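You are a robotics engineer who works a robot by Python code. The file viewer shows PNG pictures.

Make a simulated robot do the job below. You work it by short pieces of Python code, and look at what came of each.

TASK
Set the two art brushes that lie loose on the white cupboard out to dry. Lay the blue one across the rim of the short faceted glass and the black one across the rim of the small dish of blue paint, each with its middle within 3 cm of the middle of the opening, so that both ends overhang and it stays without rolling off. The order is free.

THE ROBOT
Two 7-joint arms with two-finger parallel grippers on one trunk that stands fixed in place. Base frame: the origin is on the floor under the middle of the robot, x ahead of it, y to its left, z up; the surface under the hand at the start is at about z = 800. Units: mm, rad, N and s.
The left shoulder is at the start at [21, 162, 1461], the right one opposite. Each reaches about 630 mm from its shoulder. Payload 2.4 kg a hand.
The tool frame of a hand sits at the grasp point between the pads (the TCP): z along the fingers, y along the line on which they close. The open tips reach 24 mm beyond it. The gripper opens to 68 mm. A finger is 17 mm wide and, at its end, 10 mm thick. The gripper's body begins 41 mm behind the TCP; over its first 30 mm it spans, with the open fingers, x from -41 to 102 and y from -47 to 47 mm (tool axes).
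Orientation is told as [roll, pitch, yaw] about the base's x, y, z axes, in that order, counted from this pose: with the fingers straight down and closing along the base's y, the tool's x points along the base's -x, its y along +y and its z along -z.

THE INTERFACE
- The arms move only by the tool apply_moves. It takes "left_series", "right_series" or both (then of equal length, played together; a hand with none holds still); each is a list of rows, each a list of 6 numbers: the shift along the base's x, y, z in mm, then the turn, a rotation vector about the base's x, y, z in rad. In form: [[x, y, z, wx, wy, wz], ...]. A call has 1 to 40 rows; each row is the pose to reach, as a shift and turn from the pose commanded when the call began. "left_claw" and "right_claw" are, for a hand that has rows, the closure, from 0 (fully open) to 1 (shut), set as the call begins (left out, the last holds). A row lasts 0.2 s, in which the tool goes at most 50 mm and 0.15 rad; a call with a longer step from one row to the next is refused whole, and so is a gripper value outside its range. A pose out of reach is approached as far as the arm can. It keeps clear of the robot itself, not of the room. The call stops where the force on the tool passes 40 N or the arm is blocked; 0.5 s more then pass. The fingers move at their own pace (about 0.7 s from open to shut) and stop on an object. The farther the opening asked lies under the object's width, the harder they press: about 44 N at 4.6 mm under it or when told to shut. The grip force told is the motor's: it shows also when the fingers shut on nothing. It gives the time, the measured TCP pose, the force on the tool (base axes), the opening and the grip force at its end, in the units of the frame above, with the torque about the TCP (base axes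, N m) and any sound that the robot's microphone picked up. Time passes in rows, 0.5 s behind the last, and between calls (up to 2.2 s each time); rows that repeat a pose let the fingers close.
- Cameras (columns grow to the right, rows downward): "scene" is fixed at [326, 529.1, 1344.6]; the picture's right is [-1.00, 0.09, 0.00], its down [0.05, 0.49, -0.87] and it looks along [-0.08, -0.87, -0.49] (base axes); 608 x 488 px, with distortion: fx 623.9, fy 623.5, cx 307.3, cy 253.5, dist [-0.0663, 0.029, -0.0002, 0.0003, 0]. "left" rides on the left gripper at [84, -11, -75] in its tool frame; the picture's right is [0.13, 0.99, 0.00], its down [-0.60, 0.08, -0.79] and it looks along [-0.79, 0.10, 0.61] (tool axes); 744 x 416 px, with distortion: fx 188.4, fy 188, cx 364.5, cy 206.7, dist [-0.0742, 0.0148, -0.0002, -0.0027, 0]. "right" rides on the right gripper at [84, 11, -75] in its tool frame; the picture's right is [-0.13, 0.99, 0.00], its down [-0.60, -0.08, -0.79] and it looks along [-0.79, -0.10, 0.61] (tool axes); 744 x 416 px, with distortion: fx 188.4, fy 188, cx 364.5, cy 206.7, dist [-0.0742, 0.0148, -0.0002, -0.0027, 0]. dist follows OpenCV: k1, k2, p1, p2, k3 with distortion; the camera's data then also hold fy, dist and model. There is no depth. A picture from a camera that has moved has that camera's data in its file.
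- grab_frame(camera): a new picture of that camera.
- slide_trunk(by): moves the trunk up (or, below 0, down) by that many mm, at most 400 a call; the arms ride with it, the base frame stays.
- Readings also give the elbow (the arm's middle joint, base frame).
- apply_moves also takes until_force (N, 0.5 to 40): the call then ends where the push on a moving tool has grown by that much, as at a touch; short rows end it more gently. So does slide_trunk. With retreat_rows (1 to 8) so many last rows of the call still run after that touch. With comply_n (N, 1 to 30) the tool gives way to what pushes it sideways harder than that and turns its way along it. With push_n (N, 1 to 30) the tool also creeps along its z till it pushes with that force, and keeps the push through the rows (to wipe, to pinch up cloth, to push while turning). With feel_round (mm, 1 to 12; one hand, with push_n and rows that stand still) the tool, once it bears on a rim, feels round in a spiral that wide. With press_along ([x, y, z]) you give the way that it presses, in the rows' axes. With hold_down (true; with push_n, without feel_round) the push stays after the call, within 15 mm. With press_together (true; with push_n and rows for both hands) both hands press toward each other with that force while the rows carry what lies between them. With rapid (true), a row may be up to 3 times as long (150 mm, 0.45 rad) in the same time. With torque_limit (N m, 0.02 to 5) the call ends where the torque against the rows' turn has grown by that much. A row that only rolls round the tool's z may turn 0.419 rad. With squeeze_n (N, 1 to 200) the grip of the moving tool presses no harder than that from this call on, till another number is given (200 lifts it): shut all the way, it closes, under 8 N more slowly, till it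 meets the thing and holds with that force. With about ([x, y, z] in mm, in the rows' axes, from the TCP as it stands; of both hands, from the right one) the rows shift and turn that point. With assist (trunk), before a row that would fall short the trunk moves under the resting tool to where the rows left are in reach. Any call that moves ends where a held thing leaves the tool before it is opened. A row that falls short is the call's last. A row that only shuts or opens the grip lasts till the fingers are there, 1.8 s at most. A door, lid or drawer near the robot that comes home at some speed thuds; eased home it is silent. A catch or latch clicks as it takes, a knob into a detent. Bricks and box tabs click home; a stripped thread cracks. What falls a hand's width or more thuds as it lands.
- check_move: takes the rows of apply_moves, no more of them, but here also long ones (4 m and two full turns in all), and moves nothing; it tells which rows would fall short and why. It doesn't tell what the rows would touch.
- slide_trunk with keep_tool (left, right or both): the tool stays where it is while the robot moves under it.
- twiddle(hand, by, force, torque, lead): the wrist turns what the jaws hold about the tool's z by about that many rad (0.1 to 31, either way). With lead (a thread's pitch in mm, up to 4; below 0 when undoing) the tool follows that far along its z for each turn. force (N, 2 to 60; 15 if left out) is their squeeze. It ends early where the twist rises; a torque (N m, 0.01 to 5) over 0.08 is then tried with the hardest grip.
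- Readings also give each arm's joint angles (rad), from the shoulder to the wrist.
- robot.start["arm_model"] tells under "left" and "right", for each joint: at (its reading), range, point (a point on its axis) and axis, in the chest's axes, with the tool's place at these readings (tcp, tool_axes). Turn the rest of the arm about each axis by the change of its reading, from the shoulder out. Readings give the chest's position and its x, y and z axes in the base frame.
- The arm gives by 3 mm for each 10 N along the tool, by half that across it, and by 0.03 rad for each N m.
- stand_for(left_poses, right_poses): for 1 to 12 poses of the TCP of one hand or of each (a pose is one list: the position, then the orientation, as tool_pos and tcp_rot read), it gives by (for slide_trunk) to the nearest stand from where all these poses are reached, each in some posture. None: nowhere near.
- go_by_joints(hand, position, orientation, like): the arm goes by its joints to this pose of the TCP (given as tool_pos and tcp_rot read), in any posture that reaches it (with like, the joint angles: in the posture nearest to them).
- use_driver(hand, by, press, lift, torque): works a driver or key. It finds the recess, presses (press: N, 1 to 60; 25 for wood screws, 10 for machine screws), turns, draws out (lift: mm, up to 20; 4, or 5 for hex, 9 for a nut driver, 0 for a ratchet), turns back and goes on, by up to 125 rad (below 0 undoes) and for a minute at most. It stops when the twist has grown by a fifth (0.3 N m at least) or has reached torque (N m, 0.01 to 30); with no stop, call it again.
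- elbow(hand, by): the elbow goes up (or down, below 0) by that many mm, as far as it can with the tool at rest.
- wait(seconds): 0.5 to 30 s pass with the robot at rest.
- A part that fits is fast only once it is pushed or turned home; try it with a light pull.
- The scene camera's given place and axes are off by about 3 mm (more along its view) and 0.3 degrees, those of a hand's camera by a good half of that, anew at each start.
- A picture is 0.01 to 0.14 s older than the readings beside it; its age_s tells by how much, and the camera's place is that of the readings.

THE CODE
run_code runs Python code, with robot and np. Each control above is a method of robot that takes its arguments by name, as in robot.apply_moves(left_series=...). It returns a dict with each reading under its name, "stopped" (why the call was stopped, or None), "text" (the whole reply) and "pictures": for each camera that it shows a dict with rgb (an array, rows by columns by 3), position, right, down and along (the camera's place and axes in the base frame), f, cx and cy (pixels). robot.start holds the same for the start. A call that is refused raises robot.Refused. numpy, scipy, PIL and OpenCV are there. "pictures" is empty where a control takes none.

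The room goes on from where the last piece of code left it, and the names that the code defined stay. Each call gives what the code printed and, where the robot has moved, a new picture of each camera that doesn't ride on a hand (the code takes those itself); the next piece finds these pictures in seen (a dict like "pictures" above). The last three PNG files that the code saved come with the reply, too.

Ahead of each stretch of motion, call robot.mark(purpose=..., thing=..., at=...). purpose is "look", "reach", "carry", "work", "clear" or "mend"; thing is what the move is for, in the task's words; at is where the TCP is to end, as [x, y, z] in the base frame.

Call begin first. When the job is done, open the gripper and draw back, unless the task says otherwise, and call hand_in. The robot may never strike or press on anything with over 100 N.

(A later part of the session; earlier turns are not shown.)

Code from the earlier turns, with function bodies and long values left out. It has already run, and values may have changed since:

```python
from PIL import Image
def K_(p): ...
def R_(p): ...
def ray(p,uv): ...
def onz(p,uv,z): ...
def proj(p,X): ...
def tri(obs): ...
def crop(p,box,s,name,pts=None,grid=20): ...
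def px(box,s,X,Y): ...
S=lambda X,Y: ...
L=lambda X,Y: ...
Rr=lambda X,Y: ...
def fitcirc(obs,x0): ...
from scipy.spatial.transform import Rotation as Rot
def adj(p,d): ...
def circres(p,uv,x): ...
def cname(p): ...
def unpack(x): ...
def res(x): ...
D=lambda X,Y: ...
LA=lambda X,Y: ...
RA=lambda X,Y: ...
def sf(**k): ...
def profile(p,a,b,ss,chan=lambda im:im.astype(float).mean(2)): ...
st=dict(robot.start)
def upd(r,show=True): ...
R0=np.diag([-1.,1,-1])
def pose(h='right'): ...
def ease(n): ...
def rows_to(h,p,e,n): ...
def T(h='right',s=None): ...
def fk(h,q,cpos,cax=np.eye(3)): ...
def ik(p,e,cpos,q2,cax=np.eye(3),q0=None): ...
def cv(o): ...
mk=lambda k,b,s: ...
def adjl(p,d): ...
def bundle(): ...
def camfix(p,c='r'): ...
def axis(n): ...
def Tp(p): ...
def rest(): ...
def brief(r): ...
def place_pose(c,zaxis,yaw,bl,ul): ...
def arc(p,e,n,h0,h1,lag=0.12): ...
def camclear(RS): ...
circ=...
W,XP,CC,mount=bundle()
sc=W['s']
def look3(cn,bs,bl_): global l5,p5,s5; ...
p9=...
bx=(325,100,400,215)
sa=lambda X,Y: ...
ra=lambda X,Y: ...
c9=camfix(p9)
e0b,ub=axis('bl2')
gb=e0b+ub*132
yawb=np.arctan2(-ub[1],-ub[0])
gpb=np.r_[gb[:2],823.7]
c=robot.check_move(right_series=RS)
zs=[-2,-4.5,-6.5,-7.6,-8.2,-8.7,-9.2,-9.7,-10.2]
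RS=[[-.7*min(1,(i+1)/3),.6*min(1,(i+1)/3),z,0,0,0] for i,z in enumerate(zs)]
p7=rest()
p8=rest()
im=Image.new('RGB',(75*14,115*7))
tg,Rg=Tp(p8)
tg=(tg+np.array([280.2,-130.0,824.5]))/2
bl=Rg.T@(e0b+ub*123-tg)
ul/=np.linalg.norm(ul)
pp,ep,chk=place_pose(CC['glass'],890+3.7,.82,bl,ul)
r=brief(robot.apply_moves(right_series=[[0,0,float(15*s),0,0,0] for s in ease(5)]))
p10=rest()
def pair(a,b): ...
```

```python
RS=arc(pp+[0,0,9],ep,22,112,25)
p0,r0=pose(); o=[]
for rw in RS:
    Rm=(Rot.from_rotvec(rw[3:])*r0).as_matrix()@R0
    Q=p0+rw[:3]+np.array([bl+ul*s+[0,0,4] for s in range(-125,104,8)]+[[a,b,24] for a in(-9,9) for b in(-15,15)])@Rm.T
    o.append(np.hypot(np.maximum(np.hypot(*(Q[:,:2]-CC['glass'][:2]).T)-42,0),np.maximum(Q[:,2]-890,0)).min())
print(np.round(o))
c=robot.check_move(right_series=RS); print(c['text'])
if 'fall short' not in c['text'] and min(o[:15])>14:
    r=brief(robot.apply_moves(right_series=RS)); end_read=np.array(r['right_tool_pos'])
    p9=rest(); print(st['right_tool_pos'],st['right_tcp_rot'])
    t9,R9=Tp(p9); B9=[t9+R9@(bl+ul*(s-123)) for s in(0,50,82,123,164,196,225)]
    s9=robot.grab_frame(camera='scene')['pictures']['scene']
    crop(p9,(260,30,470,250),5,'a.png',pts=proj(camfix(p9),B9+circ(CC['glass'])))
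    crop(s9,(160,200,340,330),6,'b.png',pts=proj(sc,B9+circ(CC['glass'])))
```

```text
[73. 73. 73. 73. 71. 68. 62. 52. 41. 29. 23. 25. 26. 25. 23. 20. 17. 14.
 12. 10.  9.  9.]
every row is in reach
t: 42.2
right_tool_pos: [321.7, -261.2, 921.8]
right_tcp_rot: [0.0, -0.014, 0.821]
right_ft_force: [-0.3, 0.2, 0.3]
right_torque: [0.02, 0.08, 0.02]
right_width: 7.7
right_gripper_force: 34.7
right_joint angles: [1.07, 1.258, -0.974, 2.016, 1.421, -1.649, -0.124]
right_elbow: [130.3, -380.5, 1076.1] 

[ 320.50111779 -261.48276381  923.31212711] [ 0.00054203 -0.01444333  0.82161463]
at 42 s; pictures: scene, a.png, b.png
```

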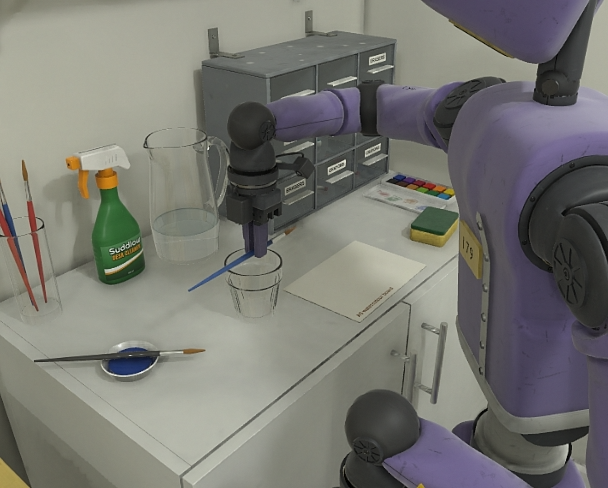

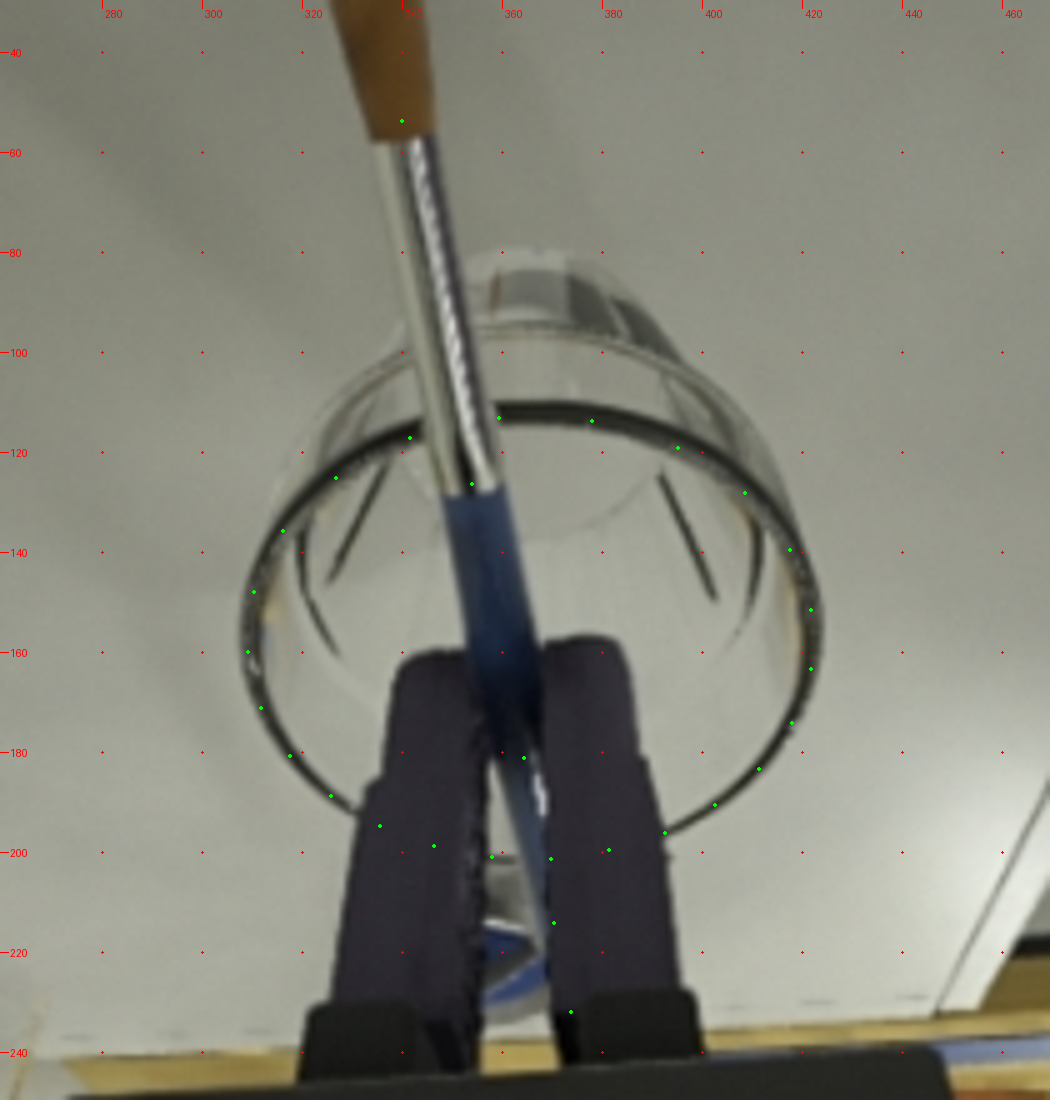

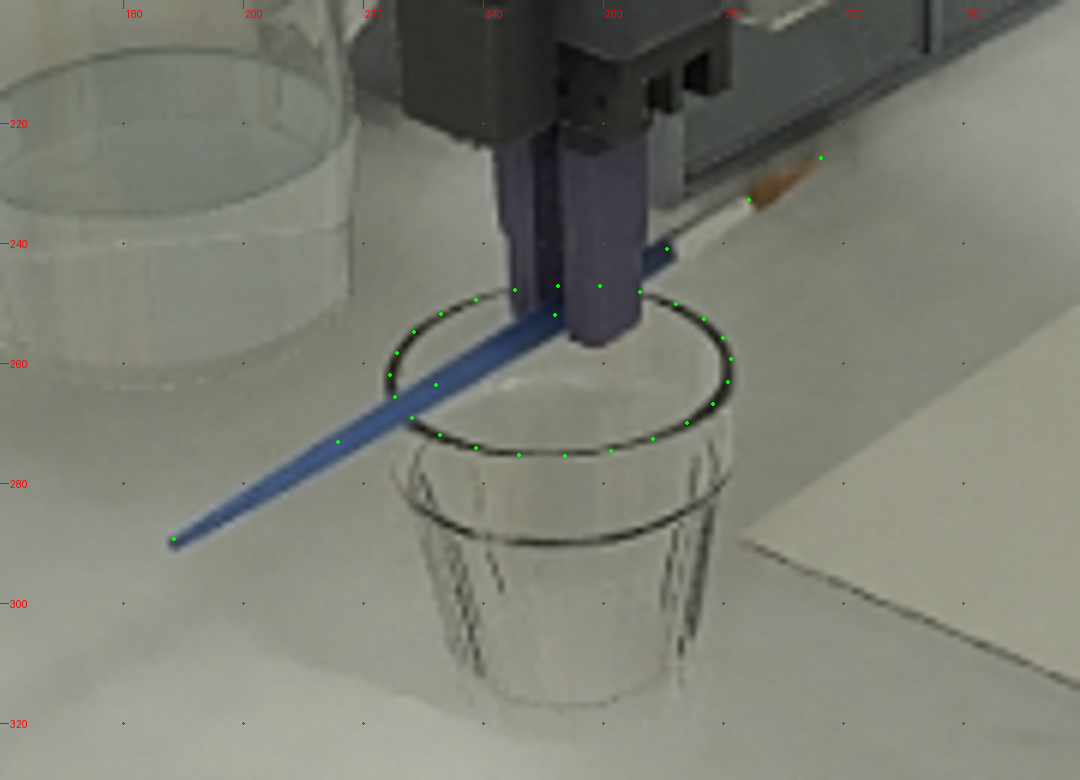

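```python
zs=[-1,-2.5,-4,-5.2,-6,-6.6,-7.1,-7.6,-8.1,-8.6,-9.1,-9.6,-10.1,-10.6,-11.1]
RS=[[-1.0*min(1,(i+1)/3),.7*min(1,(i+1)/3),z,0,0,0] for i,z in enumerate(zs)]
r=brief(robot.apply_moves(right_series=RS,until_force=1.8))
def look2():
    global p9,s9
    p9=rest(); print(st['right_tool_pos'],st['right_tcp_rot']); s9=robot.grab_frame(camera='scene')['pictures']['scene']
    crop(p9,(260,30,470,250),4,'a.png',grid=20); crop(s9,(160,200,340,330),6,'b.png',grid=20)
look2()
```

```text
t: 45.5
right_tool_pos: [319.6, -259.7, 913.6]
right_tcp_rot: [0.0, -0.014, 0.821]
right_ft_force: [0.1, -0.1, 1.1]
right_torque: [0.03, -0.08, -0.02]
right_width: 7.7
right_gripper_force: 34.1
right_joint angles: [1.044, 1.255, -0.986, 2.018, 1.398, -1.62, -0.12]
right_elbow: [128.4, -384.5, 1070.7]
stopped in row 14 (right hand): the force on the tool changed by as much as was asked; the commanded pose now lies on the row's line, as far along as the tool got 

[ 317.8857076  -258.37161264  912.73269664] [ 0.00013511 -0.01345396  0.82139405]
at 45 s; pictures: scene, a.png, b.png
```

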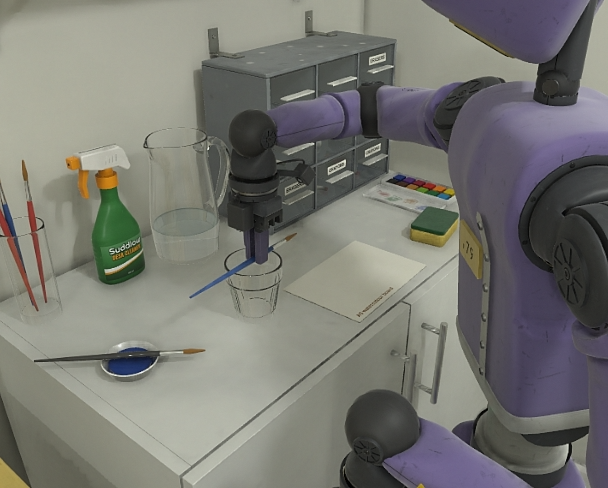

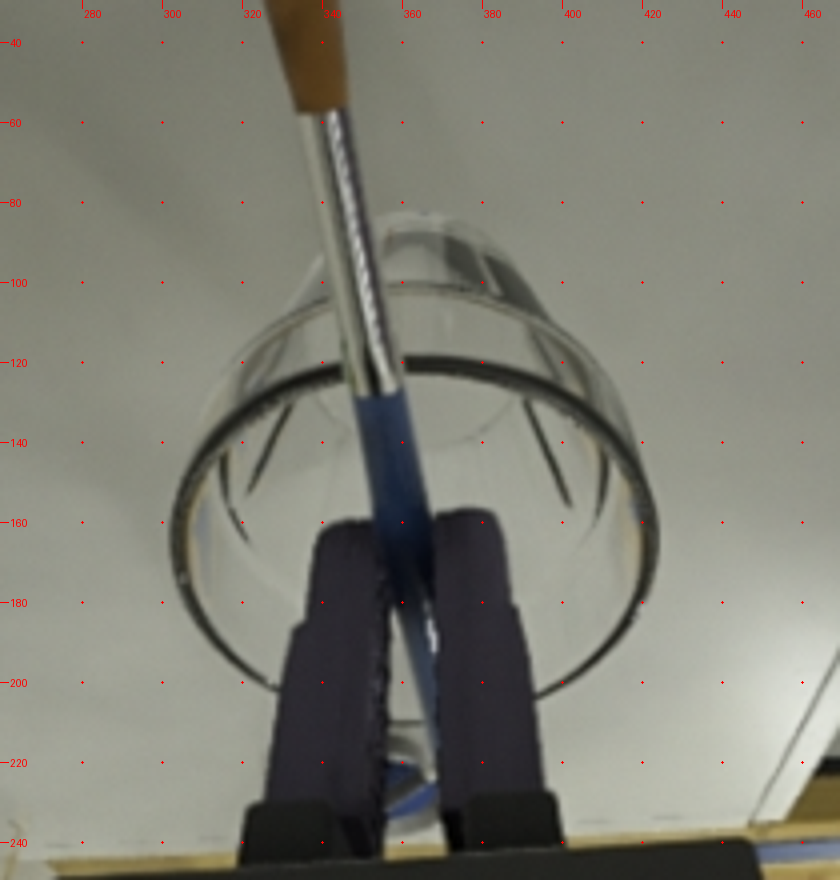

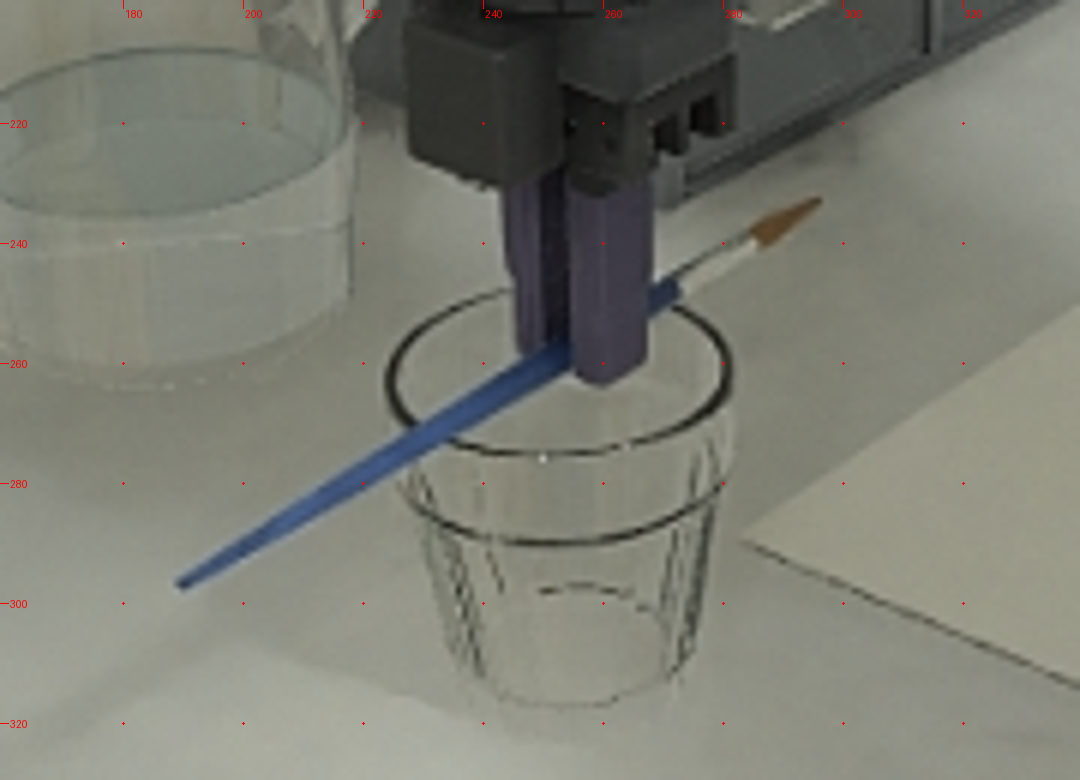

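```python
robot.mark(purpose='clear',thing='blue brush',at=[280.,-262.,1010.])
r=brief(robot.apply_moves(right_series=[[0]*6],right_claw=0.68))
look2()
```

```text
t: 46.0
right_tool_pos: [319.9, -259.4, 913.7]
right_tcp_rot: [0.002, -0.014, 0.821]
right_ft_force: [1.2, -0.5, 0.2]
right_mean force: [-0.17, -0.13, 0.49]
right_torque: [-0.01, 0.01, 0.03]
right_width: 21.6
right_gripper_force: 0.1
right_joint angles: [1.044, 1.255, -0.984, 2.016, 1.4, -1.62, -0.12]
right_elbow: [130.2, -384.0, 1068.7] 

[ 318.20862609 -258.17119703  912.83817889] [ 0.00172541 -0.01372541  0.82145944]
at 46 s; pictures: scene, a.png, b.png
```

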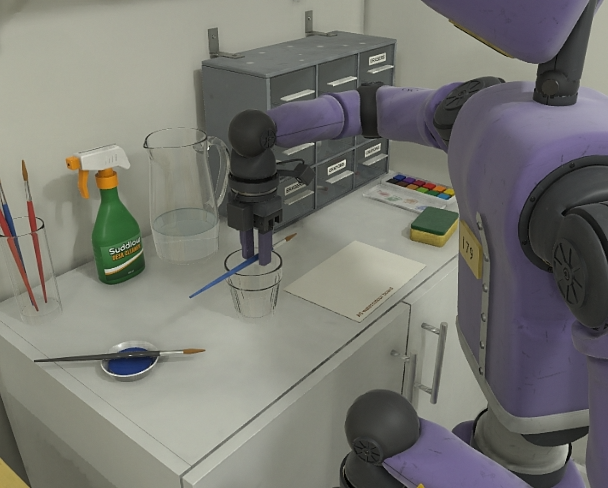

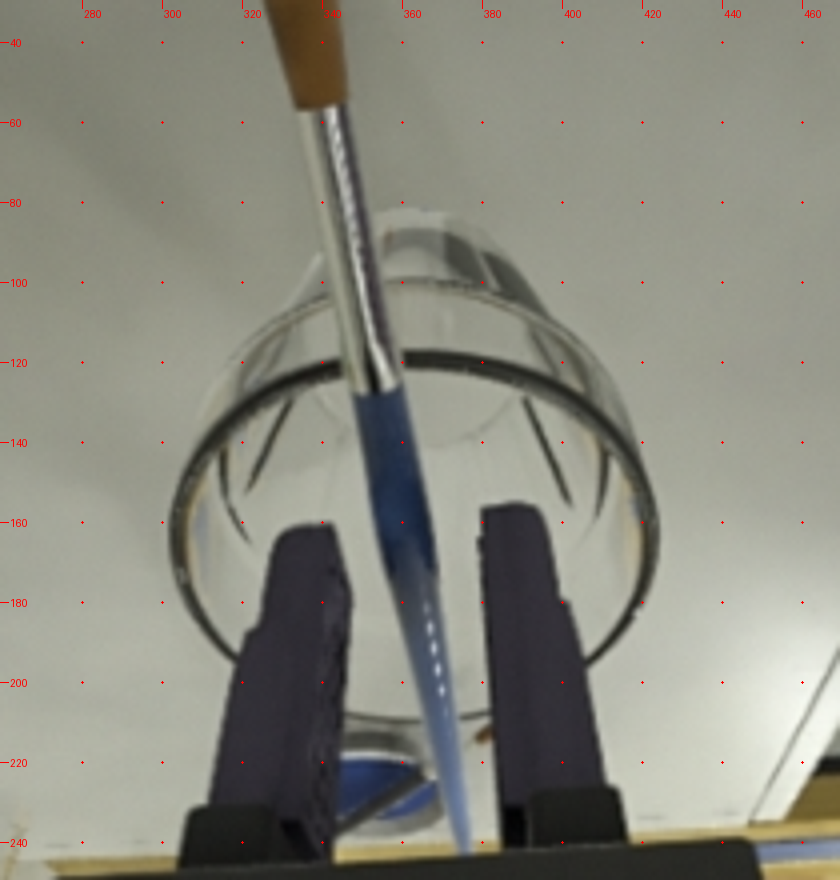

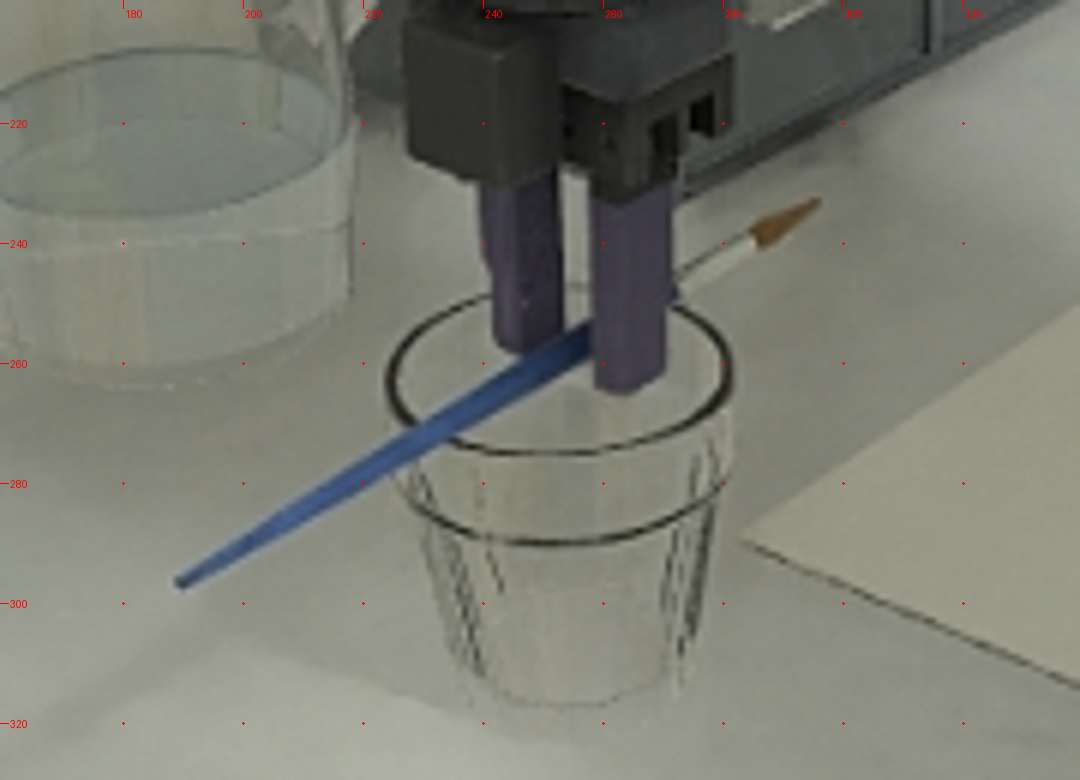

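```python
c=robot.check_move(right_series=[[0,0,30,0,0,0],[-20,20,110,0,0,0]]); print(c['text'])
robot.mark(purpose='clear',thing='blue brush',at=[299.,-239.,1023.])
r=brief(robot.apply_moves(right_series=[[0,0,float(30*s),0,0,0] for s in ease(4)]))
if 'fall short' not in c['text']:
    r=brief(robot.apply_moves(right_series=[[float(-20*s),float(20*s),float(80*s),0,0,0] for s in ease(5)],right_claw=0))
pf=rest(); sf_=robot.grab_frame(camera='scene')['pictures']['scene']
crop(pf,(0,0,744,416),2,'a.png',grid=0); crop(sf_,(20,215,310,395),5,'b.png',pts=proj(sc,circ(CC['glass'])+circ(CC['dish'])))
```

```text
every row is in reach
t: 47.1
right_tool_pos: [319.2, -260.2, 943.4]
right_tcp_rot: [0.002, -0.014, 0.821]
right_ft_force: [-0.7, -0.9, 0.9]
right_torque: [0.01, -0.02, 0.0]
right_width: 21.6
right_gripper_force: 0.1
right_joint angles: [1.114, 1.255, -0.939, 2.028, 1.466, -1.716, -0.11]
right_elbow: [128.2, -381.9, 1077.4] 

t: 48.6
right_tool_pos: [299.6, -242.4, 1023.2]
right_tcp_rot: [0.003, -0.013, 0.821]
right_ft_force: [0.0, 0.0, 0.1]
right_torque: [0.0, -0.03, 0.03]
right_width: 68.2
right_gripper_force: 0.0
right_joint angles: [1.388, 1.23, -0.904, 2.108, 1.7, -1.946, 0.051]
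right_elbow: [144.1, -382.8, 1100.6]
at 49 s; pictures: scene, a.png, b.png
```

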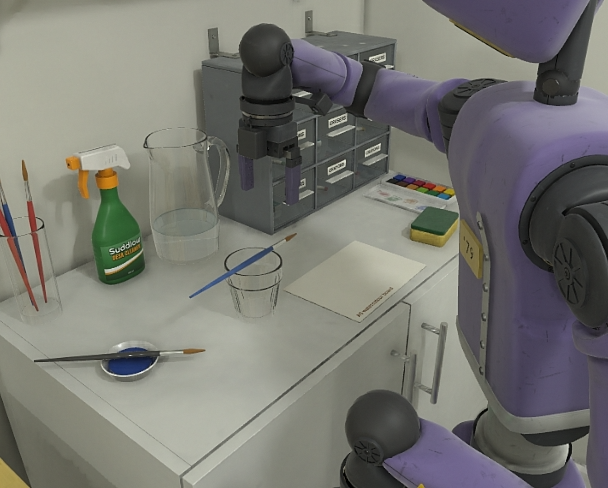

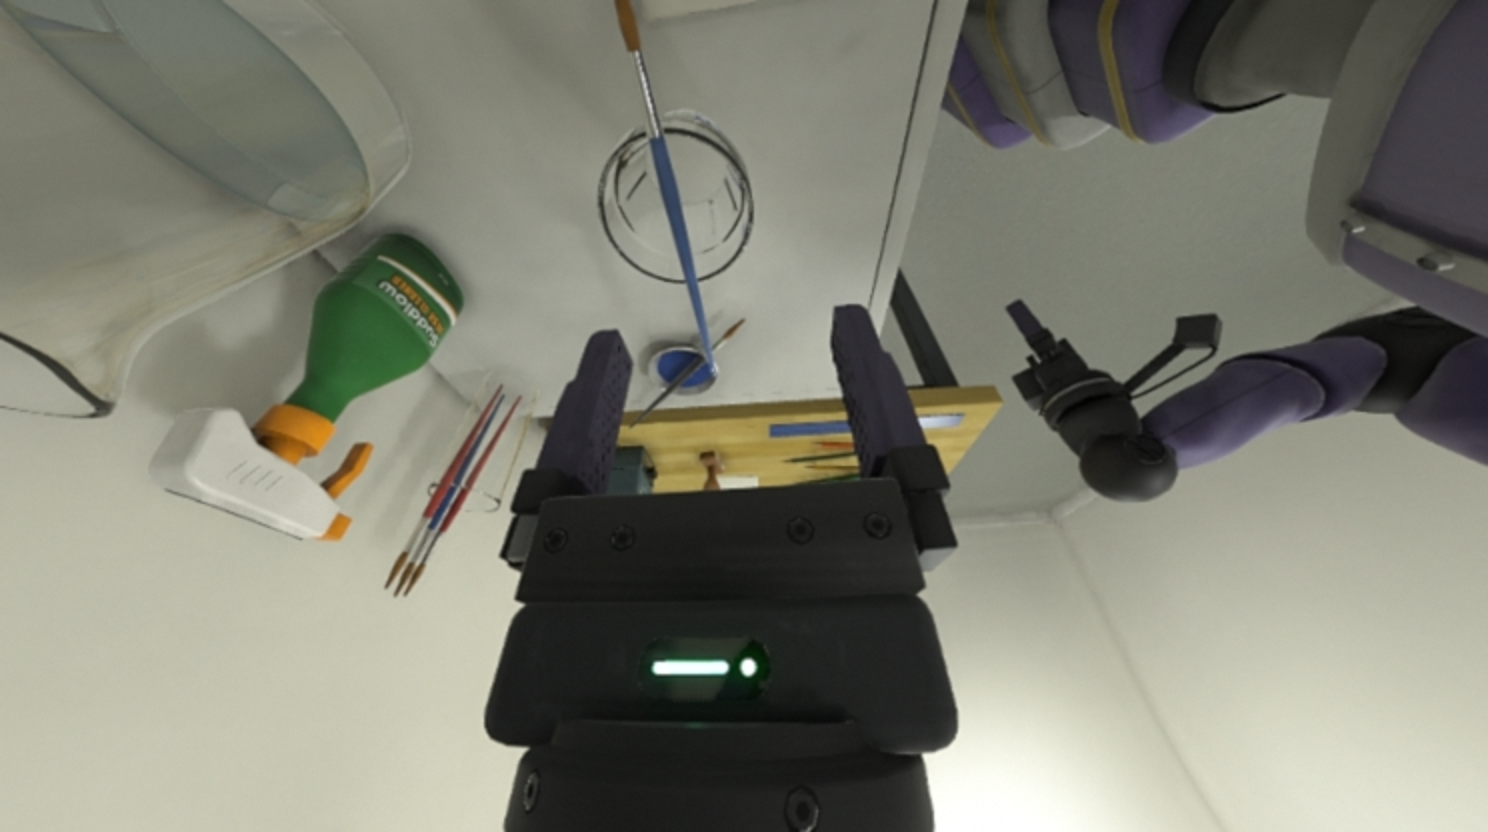

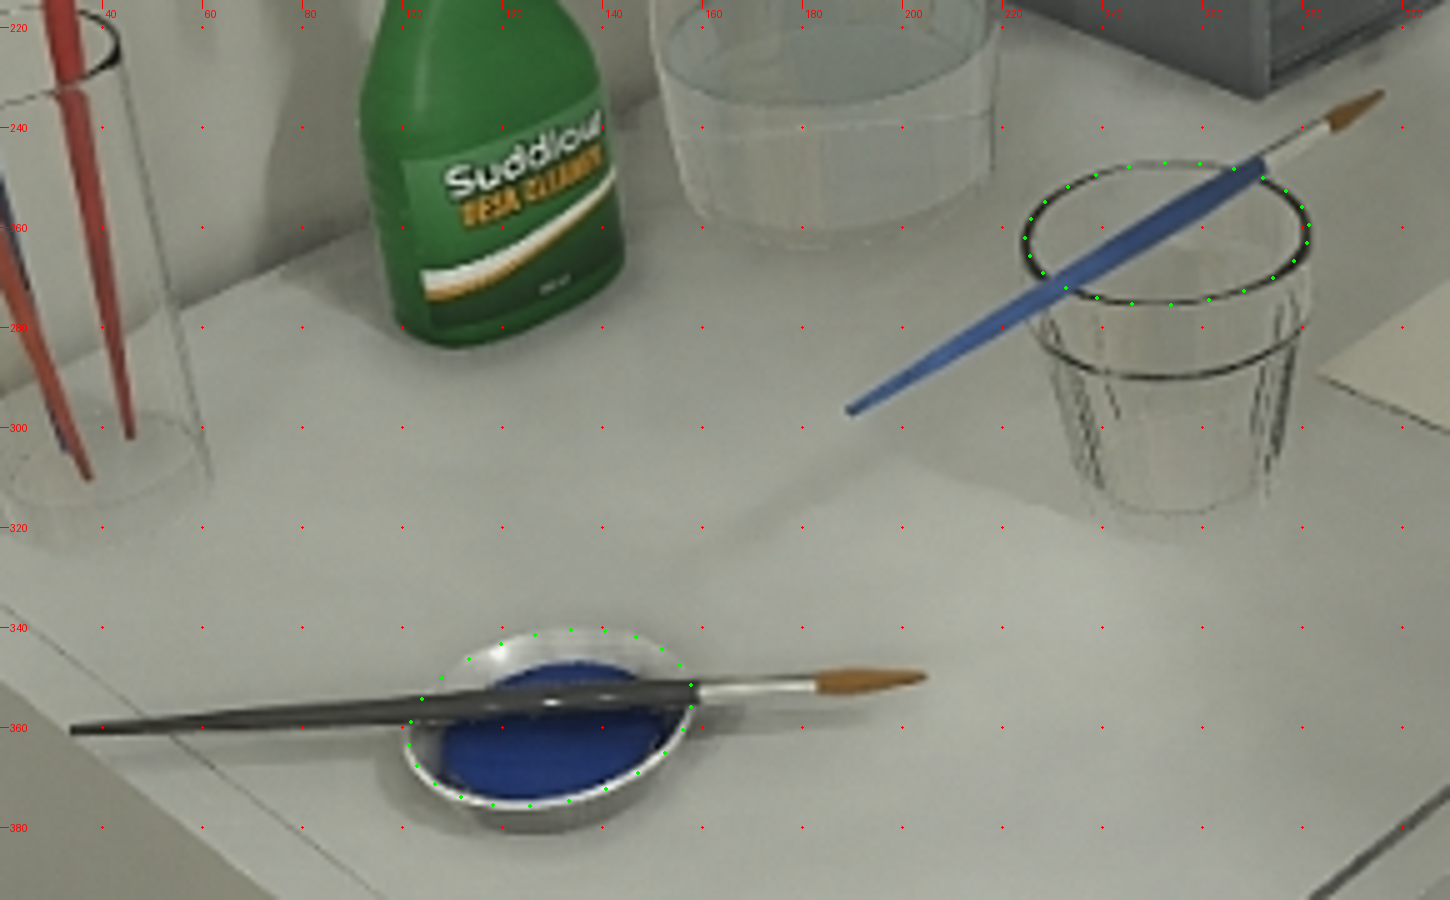

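```python
q=lambda X,Y:px((20,215),5,X,Y)
for n,a,b,z,c in [('blue',q(847,411),q(1384,92),893,CC['glass']),('black',q(70,731),q(928,677),820.5,CC['dish'])]:
    a=onz(sc,a,z);b=onz(sc,b,z); print(n,'length',np.linalg.norm(a-b).round(1),'middle off',np.linalg.norm(((a+b)/2)[:2]-c[:2]).round(1),'overhangs',[round(np.linalg.norm(x[:2]-c[:2])-c[3]) for x in(a,b)])
```

```text
blue length 224.6 middle off 13.2 overhangs [85, 58]
black length 223.2 middle off 12.4 overhangs [87, 63]
at 49 s; pictures: none, as the robot has not moved
```

Request:
hand_in()

```text
Handed in.
```

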